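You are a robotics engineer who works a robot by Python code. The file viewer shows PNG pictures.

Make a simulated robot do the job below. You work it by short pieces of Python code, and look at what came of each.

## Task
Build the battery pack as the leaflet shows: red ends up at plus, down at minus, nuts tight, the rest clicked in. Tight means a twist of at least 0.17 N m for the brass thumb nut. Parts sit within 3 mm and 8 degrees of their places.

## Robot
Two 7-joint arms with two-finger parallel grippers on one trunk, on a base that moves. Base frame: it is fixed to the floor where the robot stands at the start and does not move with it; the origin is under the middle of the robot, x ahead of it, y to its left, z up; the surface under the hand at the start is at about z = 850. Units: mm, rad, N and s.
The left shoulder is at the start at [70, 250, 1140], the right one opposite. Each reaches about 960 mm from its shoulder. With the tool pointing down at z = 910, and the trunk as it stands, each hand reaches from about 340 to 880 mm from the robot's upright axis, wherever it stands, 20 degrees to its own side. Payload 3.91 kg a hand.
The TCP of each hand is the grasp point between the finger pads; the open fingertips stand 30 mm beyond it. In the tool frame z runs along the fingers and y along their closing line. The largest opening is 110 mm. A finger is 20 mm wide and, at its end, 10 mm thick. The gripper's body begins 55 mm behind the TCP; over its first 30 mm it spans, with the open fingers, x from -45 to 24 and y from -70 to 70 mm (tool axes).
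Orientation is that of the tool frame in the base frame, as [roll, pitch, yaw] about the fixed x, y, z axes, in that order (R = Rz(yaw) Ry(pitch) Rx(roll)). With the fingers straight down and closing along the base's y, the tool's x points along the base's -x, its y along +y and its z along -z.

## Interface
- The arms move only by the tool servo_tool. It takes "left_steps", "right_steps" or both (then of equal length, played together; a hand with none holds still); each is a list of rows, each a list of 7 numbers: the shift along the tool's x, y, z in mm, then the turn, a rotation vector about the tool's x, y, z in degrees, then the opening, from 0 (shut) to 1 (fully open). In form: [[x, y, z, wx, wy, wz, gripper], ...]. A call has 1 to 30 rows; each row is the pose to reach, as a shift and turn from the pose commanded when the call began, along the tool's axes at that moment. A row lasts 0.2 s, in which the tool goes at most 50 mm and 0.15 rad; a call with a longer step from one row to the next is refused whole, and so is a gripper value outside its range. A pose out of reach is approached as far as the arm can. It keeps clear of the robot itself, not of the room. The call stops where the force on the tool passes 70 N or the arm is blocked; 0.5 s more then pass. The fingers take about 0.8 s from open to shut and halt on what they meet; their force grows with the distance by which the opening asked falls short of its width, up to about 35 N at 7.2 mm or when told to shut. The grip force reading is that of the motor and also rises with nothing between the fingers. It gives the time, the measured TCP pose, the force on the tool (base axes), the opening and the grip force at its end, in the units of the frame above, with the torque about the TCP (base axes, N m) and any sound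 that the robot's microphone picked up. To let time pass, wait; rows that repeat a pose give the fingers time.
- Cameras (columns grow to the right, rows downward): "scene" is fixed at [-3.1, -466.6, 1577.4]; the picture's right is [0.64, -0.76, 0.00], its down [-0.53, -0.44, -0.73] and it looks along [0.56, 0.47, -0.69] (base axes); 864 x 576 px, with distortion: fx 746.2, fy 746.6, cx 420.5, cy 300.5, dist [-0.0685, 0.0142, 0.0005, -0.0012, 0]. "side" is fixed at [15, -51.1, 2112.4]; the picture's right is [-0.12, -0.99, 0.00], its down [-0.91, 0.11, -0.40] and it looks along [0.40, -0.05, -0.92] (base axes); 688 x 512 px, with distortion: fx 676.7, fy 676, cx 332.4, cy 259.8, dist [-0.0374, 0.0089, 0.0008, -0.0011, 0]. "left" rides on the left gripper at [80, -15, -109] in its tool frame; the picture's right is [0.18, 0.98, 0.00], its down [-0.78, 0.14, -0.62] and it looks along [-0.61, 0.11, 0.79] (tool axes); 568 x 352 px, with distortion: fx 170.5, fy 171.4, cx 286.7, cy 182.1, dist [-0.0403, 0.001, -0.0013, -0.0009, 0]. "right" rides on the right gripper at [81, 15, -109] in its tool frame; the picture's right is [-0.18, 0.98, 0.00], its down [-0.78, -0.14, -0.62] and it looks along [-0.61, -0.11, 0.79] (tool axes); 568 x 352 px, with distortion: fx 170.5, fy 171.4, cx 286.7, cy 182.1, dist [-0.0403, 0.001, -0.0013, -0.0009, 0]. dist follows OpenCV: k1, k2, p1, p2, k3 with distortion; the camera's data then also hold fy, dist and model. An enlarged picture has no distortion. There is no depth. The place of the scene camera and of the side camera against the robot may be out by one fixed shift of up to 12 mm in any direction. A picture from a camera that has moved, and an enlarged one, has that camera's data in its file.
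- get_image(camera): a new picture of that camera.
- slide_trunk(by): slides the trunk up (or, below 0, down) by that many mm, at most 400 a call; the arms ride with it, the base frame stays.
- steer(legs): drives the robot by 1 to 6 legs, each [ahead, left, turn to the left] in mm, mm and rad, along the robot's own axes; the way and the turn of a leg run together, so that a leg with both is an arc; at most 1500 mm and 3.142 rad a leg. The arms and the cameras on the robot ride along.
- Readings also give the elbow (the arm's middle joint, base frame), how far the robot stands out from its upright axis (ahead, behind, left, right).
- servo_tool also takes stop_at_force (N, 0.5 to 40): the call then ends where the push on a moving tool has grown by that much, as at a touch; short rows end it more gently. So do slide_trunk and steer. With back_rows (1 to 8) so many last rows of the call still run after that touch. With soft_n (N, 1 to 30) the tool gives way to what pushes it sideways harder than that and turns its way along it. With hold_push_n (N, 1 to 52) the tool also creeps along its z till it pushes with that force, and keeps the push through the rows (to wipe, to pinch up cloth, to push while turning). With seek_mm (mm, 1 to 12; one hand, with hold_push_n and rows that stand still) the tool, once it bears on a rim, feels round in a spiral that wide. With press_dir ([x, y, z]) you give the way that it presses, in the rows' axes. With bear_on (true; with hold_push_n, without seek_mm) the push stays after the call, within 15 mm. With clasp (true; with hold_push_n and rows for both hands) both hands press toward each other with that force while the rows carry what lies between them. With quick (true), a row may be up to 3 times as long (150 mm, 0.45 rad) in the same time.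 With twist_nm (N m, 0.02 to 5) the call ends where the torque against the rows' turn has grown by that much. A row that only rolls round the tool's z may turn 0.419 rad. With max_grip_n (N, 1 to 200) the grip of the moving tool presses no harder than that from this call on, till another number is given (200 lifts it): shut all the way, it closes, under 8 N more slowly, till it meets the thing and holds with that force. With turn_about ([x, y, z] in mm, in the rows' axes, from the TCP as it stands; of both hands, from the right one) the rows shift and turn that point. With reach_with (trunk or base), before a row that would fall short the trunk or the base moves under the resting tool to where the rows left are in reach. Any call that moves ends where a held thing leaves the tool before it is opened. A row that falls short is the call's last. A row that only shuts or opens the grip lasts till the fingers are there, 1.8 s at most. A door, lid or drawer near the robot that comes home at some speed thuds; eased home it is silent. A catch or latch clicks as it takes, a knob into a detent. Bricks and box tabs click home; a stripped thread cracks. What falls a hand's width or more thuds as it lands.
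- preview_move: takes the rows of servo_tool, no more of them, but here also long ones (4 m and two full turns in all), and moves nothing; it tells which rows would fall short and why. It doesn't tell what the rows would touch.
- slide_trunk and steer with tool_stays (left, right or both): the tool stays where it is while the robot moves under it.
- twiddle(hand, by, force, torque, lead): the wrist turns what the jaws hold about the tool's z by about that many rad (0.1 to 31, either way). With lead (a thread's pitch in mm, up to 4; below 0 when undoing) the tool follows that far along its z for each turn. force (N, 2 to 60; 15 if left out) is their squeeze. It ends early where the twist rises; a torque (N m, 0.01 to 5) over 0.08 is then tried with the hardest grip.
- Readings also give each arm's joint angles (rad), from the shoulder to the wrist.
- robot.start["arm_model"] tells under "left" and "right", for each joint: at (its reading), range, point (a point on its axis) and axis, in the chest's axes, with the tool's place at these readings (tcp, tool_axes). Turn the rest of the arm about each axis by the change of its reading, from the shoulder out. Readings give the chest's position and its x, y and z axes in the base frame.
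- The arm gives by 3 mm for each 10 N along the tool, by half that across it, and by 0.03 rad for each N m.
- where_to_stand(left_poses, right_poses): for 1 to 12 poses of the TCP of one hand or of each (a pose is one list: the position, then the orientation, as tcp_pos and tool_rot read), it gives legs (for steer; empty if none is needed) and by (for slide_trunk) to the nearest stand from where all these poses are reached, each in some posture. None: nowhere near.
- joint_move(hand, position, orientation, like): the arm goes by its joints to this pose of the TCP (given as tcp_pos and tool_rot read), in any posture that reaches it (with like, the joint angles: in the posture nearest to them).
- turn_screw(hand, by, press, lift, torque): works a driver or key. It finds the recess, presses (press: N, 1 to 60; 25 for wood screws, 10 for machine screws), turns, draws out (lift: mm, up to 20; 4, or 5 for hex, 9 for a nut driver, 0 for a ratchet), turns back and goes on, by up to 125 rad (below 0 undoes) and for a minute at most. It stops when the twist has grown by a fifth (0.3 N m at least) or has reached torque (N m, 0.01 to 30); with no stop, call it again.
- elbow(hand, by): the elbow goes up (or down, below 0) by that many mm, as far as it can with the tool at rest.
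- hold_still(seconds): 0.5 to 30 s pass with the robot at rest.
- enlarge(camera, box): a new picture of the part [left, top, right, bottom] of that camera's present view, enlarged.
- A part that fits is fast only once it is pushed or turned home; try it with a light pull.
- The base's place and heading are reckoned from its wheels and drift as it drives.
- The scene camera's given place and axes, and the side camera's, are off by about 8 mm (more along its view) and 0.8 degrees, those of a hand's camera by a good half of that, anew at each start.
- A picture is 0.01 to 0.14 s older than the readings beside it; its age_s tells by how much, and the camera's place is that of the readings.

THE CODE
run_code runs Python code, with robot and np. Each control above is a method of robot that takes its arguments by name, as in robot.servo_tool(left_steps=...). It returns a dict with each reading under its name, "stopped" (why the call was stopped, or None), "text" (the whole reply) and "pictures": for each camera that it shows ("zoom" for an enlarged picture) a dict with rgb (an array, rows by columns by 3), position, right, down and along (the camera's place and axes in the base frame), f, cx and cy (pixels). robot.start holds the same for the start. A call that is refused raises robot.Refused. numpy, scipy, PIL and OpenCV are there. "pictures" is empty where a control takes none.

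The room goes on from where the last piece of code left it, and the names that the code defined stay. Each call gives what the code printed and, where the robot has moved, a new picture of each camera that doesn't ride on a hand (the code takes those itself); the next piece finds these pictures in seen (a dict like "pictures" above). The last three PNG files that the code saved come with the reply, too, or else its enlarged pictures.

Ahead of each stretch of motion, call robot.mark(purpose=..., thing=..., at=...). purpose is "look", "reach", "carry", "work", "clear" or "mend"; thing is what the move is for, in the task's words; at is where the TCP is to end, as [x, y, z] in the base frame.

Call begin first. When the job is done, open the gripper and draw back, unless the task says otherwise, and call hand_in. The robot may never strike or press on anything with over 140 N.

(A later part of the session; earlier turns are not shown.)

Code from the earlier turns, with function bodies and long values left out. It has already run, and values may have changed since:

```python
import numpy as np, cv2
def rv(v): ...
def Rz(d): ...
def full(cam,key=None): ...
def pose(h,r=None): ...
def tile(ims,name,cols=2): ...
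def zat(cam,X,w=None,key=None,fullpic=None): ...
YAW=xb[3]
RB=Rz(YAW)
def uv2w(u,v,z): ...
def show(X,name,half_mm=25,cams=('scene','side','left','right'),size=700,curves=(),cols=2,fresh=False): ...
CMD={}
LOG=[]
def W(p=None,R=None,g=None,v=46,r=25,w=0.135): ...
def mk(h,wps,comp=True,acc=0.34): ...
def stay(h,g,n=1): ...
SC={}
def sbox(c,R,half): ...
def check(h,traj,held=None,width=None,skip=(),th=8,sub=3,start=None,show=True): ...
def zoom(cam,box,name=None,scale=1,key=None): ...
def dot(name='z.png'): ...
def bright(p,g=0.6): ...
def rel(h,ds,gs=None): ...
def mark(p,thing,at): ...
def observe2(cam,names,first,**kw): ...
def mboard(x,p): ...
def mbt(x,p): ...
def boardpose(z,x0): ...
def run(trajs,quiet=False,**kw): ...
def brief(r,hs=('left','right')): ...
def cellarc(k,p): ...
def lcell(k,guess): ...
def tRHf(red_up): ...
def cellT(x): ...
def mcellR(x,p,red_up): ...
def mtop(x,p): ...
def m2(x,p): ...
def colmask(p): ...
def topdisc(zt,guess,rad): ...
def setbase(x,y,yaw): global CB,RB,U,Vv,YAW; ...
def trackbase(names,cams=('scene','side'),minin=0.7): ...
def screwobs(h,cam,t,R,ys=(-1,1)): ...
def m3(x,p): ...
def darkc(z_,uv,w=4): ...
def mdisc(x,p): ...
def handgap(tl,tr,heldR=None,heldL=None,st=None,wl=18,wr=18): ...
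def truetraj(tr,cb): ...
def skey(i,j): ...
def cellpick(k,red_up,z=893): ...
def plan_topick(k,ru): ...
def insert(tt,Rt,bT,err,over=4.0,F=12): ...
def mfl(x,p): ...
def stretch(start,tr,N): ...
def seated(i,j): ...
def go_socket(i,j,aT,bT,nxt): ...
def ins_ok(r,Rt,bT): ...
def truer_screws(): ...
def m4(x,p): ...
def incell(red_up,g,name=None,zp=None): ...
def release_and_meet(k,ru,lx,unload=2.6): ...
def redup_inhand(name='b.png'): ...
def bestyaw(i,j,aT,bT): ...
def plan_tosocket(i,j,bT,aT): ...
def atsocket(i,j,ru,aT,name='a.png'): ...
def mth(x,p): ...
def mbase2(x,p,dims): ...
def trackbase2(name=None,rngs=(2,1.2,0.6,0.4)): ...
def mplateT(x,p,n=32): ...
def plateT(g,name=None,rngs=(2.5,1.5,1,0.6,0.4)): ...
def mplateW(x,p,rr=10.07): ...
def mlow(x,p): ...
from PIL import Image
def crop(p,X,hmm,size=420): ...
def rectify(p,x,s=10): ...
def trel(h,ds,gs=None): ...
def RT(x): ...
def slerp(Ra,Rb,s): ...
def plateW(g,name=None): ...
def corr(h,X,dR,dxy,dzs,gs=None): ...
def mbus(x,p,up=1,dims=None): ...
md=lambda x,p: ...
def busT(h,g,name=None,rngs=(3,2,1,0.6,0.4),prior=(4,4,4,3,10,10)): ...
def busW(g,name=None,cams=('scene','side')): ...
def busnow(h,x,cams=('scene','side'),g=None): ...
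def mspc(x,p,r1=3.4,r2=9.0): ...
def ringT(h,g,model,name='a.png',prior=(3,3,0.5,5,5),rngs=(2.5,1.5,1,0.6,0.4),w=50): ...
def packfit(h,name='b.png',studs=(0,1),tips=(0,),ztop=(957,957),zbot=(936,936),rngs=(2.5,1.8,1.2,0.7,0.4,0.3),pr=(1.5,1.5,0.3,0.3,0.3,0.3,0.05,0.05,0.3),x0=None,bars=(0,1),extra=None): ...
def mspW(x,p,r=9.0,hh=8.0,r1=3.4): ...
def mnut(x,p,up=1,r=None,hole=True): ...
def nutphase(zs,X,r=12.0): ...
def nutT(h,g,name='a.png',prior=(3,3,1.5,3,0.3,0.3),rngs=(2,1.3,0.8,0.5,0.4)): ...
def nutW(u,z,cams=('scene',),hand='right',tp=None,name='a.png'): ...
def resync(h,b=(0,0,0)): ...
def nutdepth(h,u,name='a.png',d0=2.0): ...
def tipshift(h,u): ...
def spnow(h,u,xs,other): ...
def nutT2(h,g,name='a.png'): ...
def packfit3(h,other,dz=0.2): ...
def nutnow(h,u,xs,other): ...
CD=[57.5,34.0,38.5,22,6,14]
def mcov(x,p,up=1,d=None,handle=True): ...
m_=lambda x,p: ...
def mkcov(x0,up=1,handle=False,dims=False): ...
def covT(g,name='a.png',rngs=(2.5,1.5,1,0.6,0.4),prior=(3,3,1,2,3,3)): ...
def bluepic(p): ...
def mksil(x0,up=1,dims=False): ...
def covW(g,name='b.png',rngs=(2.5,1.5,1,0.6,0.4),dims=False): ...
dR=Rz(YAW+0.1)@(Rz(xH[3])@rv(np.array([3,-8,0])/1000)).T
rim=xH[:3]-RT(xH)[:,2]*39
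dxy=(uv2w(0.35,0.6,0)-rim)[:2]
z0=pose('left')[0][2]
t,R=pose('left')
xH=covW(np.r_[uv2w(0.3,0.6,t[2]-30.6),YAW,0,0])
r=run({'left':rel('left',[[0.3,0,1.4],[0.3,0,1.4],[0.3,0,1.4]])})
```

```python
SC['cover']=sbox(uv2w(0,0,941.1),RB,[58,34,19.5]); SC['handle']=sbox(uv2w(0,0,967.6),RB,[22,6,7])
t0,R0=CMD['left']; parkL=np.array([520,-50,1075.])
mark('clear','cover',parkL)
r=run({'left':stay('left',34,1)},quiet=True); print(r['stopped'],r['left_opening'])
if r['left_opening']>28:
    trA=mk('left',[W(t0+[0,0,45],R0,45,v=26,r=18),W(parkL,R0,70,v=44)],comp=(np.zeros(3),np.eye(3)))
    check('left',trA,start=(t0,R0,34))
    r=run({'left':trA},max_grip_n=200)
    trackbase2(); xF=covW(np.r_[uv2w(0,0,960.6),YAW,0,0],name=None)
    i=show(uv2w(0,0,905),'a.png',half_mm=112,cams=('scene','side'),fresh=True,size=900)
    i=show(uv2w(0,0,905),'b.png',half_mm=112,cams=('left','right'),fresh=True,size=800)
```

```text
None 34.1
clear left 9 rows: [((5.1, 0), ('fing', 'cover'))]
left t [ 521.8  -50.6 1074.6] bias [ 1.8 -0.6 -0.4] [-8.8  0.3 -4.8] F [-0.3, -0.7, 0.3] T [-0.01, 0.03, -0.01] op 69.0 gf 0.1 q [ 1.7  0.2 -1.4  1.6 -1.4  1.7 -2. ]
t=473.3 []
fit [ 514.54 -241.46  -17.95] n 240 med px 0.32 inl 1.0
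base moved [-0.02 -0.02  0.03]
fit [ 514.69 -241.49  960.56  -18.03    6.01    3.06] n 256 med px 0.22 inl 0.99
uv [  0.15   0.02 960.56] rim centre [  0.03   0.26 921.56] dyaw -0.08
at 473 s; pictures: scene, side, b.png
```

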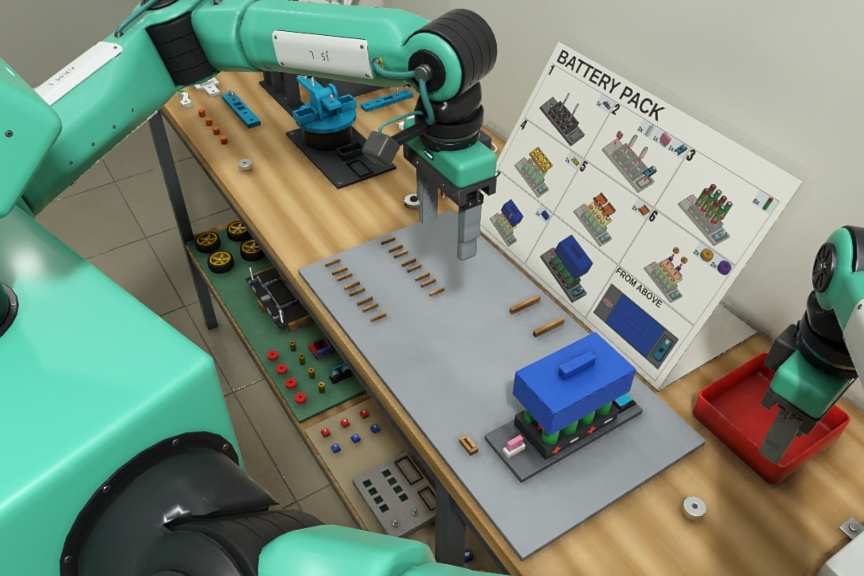

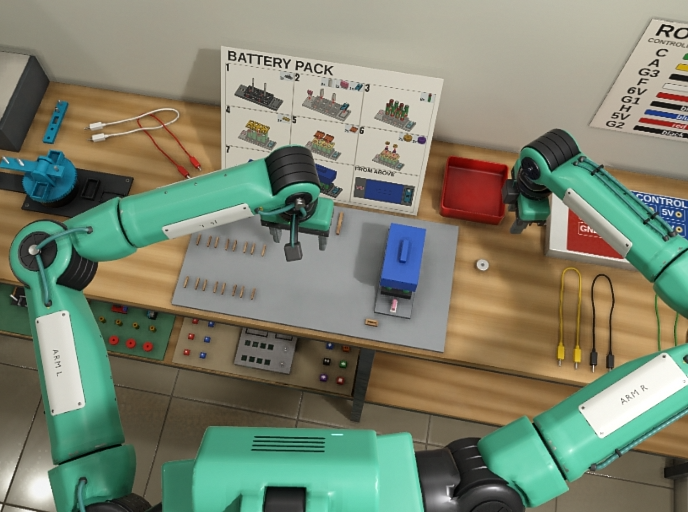

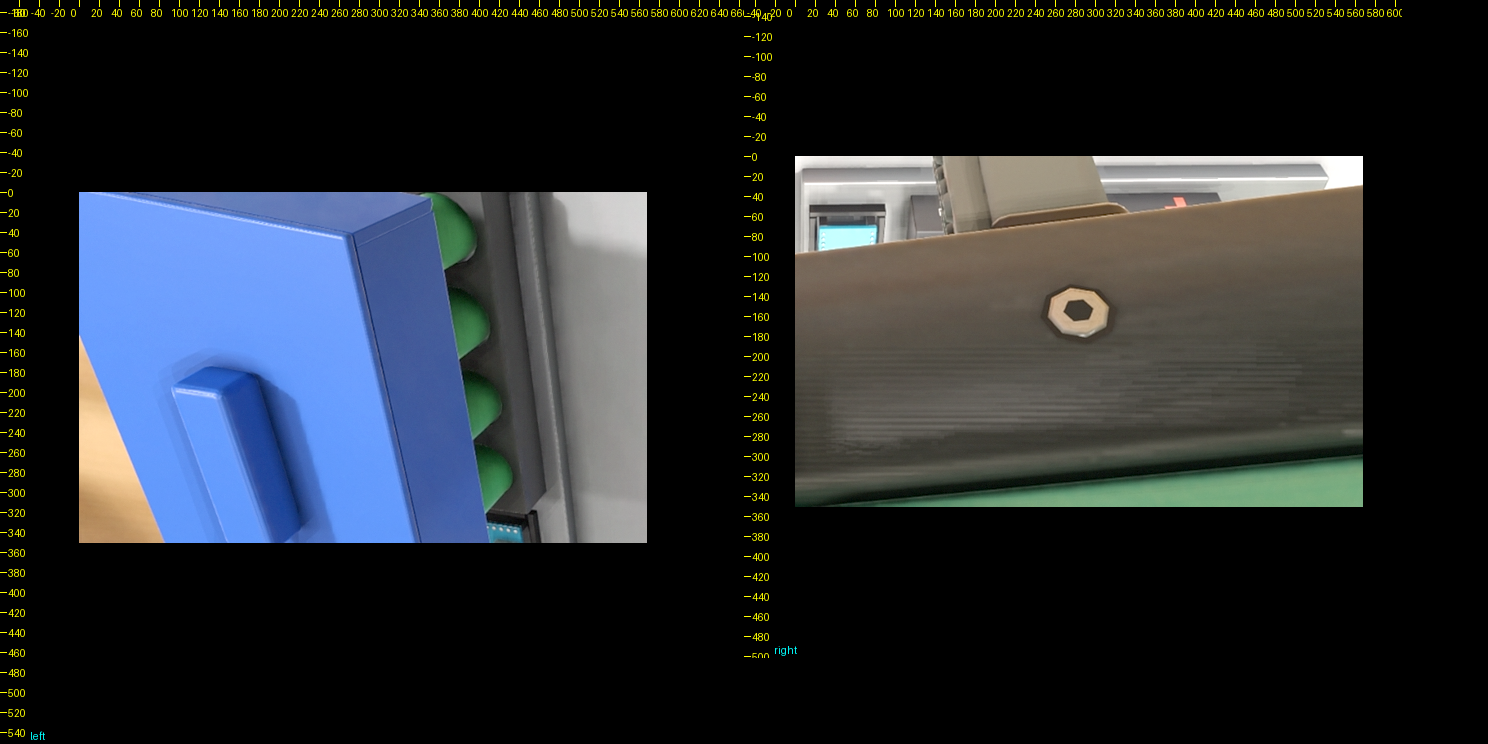

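```python
for k,t in enumerate(LOG):
    for l in t.split('\n'):
        if 'heard' in l or 'left the tool' in l or 'blocked' in l or '70 N' in l: print(k,t.split('\n')[0],l[:160])
a=zat('scene',uv2w(0,0,905),240); b=zoom('scene',[535,228,600,305])
tile([Image.fromarray(bright(q,0.75)['rgb']) for q in(a,b)],'c.png',2)
s0=robot.start['pictures']
tile([Image.fromarray(s0['scene']['rgb']),Image.fromarray(full('scene')['rgb']),Image.fromarray(s0['side']['rgb']),Image.fromarray(full('side')['rgb'])],'d.png',2)
```

```text
14 time: 34.9 heard: snap
23 time: 57.2 heard: snap
66 time: 171.5 stopped in row 9 (left hand): the held thing left the tool; the commanded pose is now the measured one
116 time: 469.3 heard: snap
at 473 s; pictures: c.png, d.png
```

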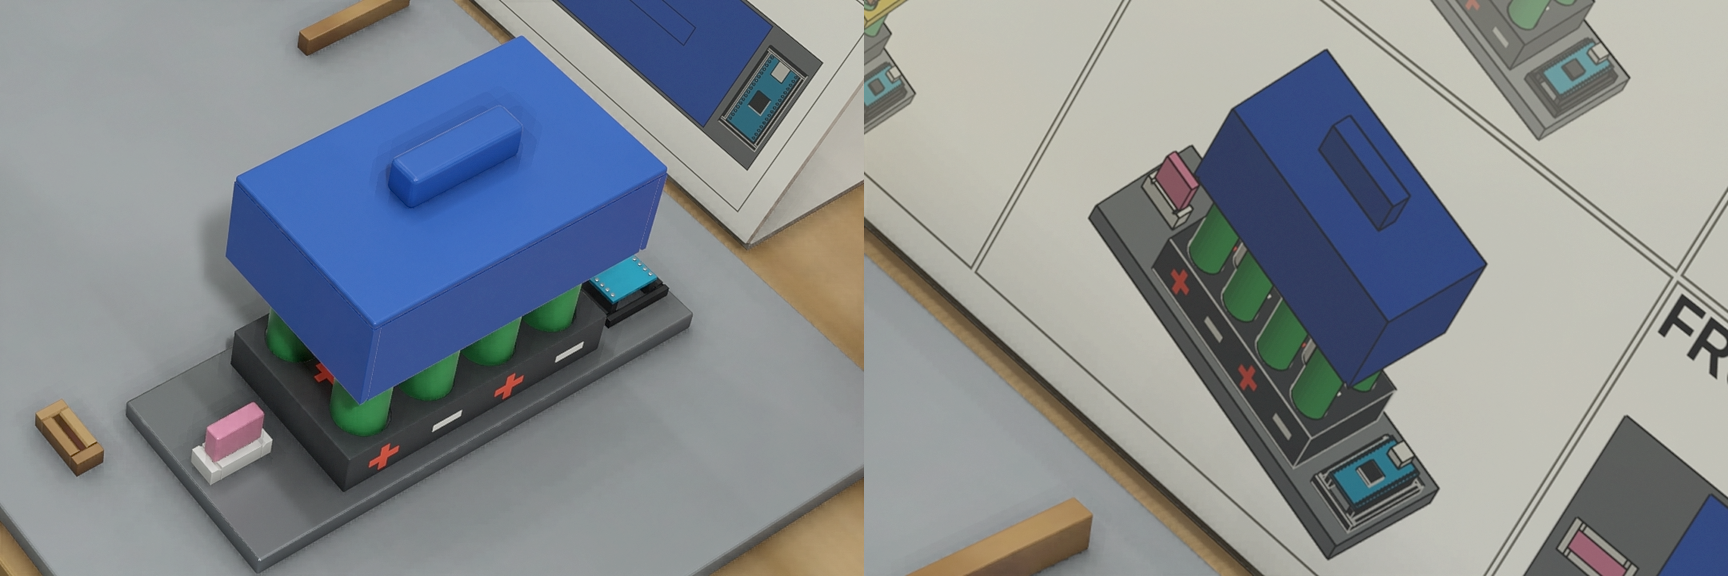

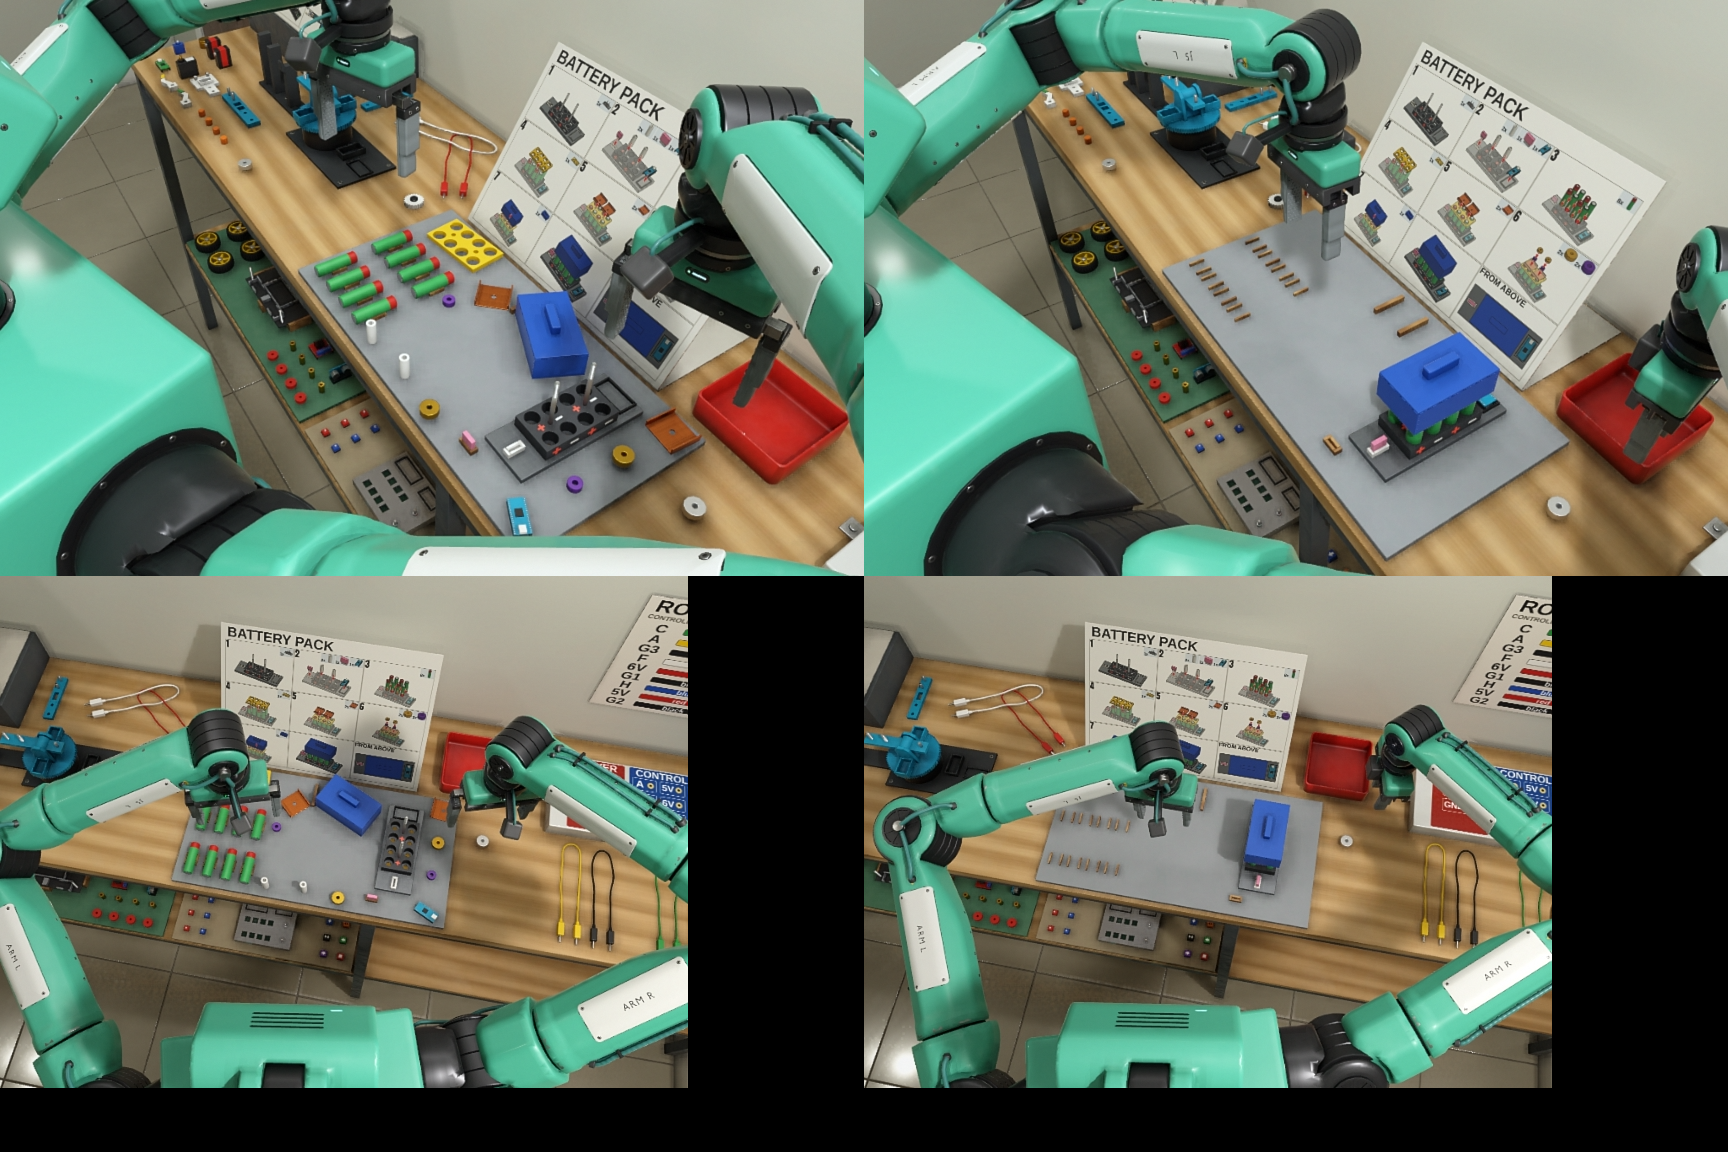

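Request:
hand_in()

```text
Handed in.
```

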